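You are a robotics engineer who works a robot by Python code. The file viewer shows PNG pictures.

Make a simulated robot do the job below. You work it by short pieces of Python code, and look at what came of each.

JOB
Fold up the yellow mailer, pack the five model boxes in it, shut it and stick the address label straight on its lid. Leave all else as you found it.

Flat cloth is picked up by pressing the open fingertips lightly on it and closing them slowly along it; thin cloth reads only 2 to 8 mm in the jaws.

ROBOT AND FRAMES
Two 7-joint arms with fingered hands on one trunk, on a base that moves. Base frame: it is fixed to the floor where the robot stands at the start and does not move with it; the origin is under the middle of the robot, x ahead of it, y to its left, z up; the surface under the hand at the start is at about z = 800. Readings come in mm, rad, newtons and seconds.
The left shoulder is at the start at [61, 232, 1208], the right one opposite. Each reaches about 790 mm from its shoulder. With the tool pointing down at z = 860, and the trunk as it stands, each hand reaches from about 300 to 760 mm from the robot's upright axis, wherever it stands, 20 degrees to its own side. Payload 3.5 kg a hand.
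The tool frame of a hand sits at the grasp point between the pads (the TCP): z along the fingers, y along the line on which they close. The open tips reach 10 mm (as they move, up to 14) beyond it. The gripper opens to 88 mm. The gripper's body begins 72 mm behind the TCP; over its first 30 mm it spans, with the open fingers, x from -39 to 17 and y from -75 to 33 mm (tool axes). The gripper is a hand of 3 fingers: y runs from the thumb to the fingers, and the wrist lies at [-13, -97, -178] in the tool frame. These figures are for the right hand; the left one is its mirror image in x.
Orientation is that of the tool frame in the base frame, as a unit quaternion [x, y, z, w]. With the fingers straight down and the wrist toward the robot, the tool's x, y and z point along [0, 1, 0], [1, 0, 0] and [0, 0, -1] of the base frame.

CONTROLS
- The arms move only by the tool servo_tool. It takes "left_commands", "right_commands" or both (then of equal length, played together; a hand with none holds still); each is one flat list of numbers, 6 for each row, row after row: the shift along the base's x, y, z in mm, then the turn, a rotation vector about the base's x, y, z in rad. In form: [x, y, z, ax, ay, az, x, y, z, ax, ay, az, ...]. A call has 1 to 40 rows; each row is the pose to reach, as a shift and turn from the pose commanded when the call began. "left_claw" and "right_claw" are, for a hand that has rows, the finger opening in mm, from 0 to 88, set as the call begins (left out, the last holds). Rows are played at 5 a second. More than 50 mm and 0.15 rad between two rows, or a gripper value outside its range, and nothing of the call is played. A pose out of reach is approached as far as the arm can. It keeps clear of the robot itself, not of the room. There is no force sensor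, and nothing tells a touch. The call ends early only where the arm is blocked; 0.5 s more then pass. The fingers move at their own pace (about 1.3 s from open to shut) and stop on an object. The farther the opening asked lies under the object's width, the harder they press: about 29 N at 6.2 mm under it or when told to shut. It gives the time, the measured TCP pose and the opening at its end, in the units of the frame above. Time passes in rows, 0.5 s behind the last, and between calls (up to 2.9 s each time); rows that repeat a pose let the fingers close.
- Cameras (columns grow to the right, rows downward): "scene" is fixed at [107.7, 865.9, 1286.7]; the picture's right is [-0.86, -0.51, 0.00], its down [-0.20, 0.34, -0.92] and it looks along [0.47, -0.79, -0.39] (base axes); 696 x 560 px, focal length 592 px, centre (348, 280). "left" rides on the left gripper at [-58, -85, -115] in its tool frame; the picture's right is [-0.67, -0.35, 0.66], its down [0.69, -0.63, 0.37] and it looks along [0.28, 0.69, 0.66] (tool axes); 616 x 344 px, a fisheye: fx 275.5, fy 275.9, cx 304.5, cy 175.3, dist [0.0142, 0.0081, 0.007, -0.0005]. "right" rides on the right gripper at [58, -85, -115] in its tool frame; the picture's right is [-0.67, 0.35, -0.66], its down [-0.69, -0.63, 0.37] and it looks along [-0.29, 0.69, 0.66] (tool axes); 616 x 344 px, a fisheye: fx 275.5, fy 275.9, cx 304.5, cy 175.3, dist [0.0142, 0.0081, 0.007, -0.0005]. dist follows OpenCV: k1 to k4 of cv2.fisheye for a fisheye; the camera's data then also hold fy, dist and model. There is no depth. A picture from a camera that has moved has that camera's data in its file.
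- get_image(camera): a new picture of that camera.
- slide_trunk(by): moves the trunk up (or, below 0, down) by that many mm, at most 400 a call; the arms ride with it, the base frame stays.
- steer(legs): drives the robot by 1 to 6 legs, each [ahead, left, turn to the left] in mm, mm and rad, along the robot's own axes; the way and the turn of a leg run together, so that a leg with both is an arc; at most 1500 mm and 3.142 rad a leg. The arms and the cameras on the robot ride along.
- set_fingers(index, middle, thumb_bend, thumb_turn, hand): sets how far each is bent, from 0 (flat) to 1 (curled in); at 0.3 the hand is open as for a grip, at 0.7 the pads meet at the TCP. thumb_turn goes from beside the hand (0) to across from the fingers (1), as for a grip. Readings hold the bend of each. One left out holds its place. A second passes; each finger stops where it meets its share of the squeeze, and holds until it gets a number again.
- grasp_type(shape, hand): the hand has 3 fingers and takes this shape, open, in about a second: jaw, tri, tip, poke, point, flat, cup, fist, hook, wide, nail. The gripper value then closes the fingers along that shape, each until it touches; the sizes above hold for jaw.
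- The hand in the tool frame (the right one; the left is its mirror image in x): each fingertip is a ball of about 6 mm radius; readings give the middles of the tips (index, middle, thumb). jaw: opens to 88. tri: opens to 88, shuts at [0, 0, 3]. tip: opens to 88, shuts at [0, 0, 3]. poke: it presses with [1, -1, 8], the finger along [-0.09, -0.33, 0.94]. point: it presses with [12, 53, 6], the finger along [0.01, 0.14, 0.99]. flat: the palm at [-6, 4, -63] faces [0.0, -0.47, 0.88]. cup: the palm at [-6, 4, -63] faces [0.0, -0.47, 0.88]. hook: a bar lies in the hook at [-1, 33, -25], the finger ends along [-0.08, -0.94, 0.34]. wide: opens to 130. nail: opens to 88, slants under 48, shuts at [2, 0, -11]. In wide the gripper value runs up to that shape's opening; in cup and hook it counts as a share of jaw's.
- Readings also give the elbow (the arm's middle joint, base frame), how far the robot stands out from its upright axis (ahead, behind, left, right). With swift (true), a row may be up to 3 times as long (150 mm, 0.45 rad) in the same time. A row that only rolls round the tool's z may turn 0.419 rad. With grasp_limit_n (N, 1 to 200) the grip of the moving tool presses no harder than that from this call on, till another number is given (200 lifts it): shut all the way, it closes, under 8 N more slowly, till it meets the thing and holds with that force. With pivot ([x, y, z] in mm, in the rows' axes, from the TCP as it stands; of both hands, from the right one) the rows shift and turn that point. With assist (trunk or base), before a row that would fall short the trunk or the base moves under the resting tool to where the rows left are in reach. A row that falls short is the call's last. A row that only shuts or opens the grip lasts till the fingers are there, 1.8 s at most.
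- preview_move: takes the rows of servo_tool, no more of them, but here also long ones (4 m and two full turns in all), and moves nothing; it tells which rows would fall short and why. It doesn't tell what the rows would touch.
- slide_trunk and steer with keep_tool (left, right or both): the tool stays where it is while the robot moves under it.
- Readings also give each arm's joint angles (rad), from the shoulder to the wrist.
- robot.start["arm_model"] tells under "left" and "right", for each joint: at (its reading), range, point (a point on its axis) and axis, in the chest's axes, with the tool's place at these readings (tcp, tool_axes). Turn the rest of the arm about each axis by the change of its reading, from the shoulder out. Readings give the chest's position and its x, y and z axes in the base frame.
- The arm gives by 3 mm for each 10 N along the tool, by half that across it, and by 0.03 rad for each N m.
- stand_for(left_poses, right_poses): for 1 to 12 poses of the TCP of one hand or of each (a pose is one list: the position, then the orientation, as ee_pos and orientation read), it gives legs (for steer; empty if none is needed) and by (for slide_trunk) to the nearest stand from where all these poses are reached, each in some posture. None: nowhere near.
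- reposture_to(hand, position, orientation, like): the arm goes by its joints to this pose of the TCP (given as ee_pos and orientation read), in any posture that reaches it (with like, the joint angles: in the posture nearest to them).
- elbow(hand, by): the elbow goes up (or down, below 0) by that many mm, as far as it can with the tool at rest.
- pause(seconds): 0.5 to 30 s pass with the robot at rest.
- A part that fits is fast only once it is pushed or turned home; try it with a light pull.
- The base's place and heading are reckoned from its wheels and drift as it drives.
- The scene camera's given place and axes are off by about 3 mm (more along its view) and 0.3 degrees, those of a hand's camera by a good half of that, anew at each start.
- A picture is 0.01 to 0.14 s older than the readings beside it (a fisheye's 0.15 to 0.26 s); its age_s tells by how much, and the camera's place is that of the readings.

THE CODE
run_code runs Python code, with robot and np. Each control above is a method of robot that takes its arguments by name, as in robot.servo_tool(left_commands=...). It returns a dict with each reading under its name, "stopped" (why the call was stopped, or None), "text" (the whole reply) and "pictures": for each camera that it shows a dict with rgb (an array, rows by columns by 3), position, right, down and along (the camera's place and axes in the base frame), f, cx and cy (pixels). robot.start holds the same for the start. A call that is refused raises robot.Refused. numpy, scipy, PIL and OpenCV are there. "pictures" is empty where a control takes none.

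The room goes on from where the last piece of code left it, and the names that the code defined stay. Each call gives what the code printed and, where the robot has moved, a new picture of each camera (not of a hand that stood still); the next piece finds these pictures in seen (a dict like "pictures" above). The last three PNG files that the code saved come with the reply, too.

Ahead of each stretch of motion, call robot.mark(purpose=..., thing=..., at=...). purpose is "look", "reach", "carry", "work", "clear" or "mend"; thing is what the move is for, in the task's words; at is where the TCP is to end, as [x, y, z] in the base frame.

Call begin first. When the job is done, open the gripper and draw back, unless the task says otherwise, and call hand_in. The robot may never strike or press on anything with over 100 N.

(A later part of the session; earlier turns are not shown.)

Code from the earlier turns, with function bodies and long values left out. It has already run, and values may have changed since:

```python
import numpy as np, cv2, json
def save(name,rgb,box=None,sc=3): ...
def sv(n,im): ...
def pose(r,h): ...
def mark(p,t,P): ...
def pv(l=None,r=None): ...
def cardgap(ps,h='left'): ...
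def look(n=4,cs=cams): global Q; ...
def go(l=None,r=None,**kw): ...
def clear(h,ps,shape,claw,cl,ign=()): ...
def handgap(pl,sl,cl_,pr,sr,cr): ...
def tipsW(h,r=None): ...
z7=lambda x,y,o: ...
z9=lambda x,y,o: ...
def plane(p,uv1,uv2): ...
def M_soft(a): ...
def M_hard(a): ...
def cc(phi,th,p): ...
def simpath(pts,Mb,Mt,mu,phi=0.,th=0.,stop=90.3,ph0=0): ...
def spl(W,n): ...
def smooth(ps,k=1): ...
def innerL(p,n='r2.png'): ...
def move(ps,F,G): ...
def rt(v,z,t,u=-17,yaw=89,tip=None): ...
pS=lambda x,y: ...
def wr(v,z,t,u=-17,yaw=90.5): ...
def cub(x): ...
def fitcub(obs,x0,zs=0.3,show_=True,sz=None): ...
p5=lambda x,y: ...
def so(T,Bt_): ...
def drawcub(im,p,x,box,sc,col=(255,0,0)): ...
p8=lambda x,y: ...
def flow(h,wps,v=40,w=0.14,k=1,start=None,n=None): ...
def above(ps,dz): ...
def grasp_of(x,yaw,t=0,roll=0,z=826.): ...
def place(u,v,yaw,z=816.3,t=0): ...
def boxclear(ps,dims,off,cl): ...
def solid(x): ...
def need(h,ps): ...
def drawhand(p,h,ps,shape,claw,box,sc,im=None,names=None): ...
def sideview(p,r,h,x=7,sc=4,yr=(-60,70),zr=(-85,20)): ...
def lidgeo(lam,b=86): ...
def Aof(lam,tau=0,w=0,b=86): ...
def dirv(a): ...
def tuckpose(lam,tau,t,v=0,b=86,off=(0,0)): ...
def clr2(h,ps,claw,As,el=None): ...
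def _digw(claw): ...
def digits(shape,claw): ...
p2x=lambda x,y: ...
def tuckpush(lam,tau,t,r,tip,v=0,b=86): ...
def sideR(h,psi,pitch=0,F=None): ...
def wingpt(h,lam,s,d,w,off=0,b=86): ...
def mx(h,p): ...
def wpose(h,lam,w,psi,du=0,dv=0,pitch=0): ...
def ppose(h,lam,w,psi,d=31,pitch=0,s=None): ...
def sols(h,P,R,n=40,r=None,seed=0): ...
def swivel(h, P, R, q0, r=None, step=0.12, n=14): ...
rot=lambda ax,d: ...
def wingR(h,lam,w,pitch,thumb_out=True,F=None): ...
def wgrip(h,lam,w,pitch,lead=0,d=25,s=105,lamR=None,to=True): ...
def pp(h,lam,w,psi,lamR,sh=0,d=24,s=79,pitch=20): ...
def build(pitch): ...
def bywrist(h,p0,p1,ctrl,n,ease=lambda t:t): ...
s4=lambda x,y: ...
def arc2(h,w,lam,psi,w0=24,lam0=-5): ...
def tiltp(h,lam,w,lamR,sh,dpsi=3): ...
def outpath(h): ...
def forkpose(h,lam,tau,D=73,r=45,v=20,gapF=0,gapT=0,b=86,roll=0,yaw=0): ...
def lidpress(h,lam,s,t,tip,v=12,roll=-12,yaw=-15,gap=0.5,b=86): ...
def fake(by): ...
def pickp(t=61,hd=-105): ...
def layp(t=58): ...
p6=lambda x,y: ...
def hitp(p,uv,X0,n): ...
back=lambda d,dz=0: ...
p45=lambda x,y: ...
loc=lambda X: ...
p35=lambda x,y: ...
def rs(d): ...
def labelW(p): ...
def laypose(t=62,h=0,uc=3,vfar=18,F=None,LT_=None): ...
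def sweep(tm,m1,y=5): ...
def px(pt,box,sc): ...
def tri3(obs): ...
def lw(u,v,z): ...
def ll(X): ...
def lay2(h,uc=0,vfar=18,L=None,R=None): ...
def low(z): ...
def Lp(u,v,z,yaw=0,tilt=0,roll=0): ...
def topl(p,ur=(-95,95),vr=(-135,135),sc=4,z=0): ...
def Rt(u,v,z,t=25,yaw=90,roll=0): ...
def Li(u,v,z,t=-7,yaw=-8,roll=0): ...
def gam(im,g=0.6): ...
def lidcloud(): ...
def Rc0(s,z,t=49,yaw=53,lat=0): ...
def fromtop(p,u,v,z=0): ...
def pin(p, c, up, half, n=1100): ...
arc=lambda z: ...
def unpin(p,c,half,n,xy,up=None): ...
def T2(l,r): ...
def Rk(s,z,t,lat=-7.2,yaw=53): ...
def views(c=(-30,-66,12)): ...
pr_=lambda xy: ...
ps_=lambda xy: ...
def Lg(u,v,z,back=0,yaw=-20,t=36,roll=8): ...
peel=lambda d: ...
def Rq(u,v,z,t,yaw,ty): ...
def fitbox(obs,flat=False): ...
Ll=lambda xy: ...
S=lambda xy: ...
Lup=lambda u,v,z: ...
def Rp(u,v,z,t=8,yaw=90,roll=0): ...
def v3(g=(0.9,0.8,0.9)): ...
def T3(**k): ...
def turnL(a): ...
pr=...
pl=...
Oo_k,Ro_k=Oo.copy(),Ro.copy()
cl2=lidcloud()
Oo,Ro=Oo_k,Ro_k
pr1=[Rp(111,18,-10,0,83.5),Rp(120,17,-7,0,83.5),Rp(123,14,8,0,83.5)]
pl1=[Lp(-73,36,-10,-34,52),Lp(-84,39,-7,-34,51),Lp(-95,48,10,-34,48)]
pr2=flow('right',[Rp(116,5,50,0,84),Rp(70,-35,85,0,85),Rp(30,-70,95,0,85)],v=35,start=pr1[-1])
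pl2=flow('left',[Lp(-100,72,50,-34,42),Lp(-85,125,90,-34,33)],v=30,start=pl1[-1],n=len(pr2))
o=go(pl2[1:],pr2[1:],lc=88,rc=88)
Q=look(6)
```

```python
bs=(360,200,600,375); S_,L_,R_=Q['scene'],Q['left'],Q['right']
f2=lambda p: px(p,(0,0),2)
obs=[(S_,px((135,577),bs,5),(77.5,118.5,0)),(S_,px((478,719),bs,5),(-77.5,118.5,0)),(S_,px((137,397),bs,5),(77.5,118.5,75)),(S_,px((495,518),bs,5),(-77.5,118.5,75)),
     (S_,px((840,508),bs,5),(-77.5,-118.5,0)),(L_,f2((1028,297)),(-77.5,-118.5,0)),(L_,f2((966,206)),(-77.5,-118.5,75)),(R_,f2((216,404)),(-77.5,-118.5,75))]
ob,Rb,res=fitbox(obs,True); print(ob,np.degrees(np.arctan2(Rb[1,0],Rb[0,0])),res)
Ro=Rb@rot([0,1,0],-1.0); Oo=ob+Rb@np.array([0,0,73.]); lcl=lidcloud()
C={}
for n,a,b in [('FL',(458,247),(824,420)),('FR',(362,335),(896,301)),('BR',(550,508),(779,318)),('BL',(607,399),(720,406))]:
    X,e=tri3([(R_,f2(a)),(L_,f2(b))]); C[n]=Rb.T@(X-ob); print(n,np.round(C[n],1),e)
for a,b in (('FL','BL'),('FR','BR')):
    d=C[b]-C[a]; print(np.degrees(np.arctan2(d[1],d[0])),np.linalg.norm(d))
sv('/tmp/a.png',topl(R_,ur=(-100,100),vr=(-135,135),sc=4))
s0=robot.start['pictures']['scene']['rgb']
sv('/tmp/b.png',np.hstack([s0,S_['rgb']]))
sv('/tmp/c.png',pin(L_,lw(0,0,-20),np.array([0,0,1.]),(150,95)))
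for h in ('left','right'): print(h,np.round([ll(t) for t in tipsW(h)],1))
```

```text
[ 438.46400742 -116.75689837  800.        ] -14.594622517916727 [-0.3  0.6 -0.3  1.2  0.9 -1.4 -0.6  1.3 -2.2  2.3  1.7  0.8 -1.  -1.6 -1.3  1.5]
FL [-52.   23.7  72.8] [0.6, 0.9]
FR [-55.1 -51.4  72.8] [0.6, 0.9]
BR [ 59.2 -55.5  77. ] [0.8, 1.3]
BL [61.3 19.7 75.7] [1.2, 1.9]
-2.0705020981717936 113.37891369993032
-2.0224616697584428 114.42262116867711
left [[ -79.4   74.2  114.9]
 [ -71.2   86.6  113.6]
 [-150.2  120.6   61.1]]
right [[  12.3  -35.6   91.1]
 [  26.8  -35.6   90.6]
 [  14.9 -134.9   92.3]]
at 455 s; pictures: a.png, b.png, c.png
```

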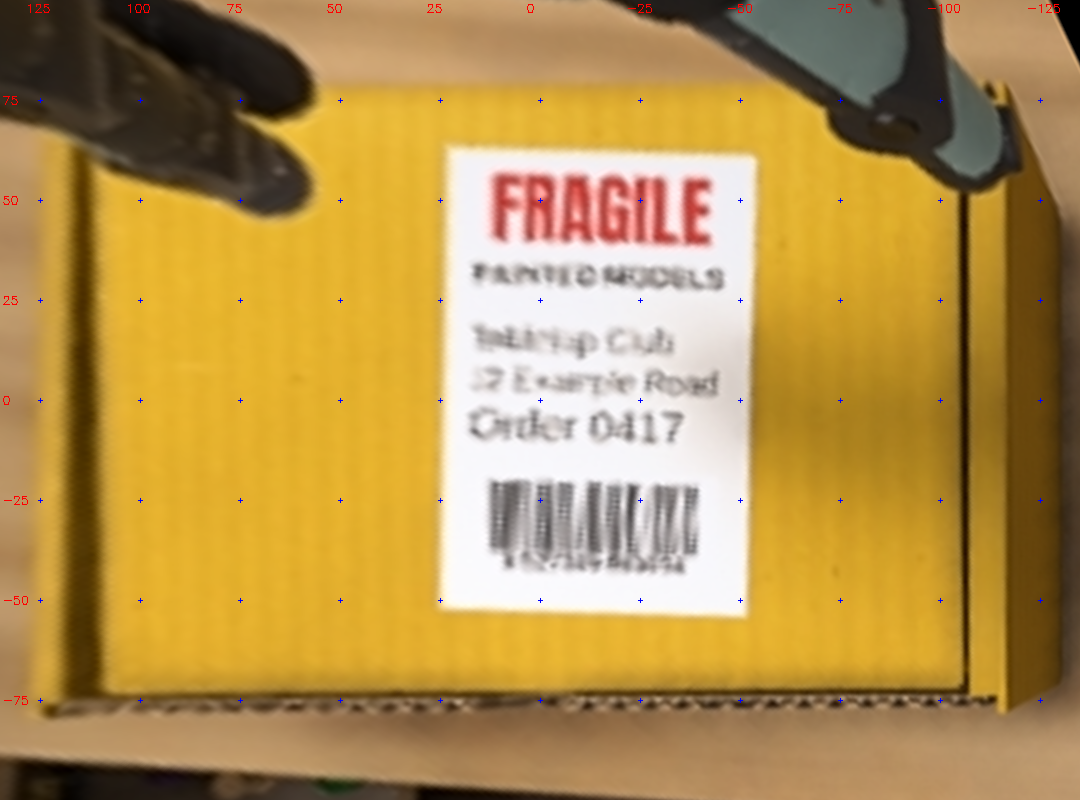

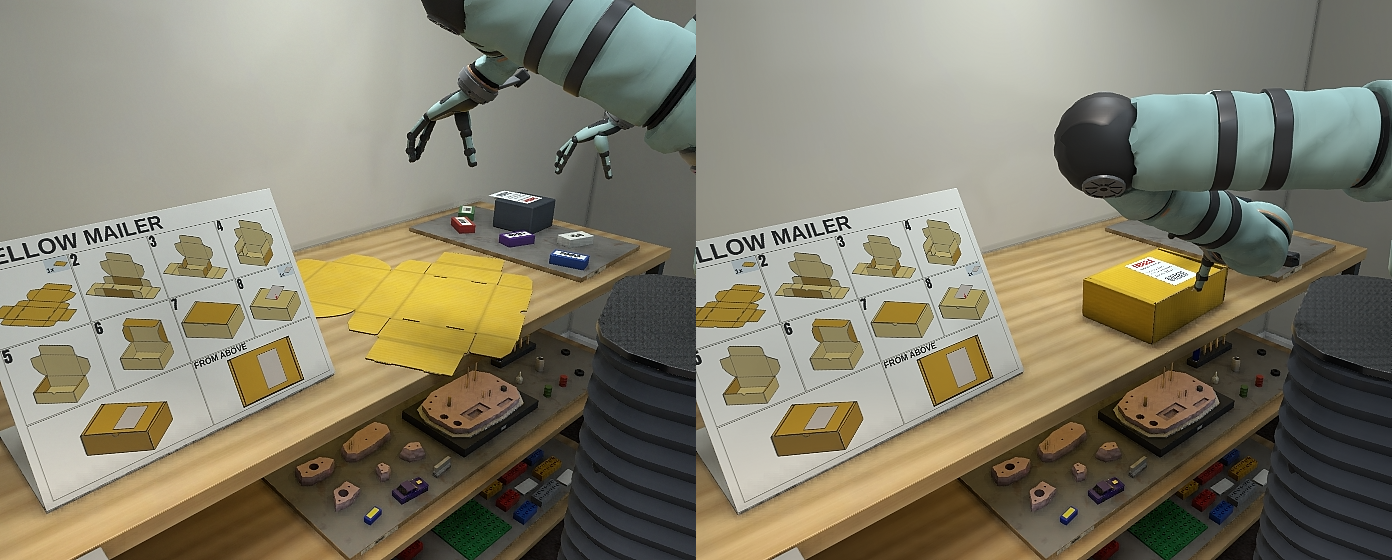

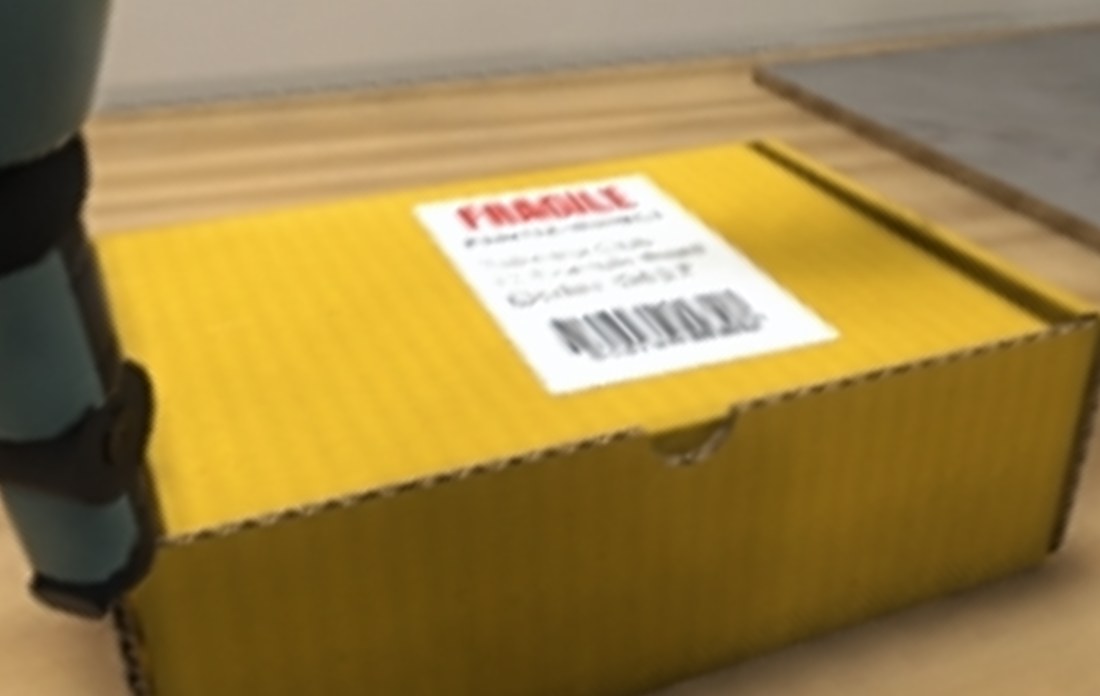

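Request:
hand_in()

```text
Handed in.
```

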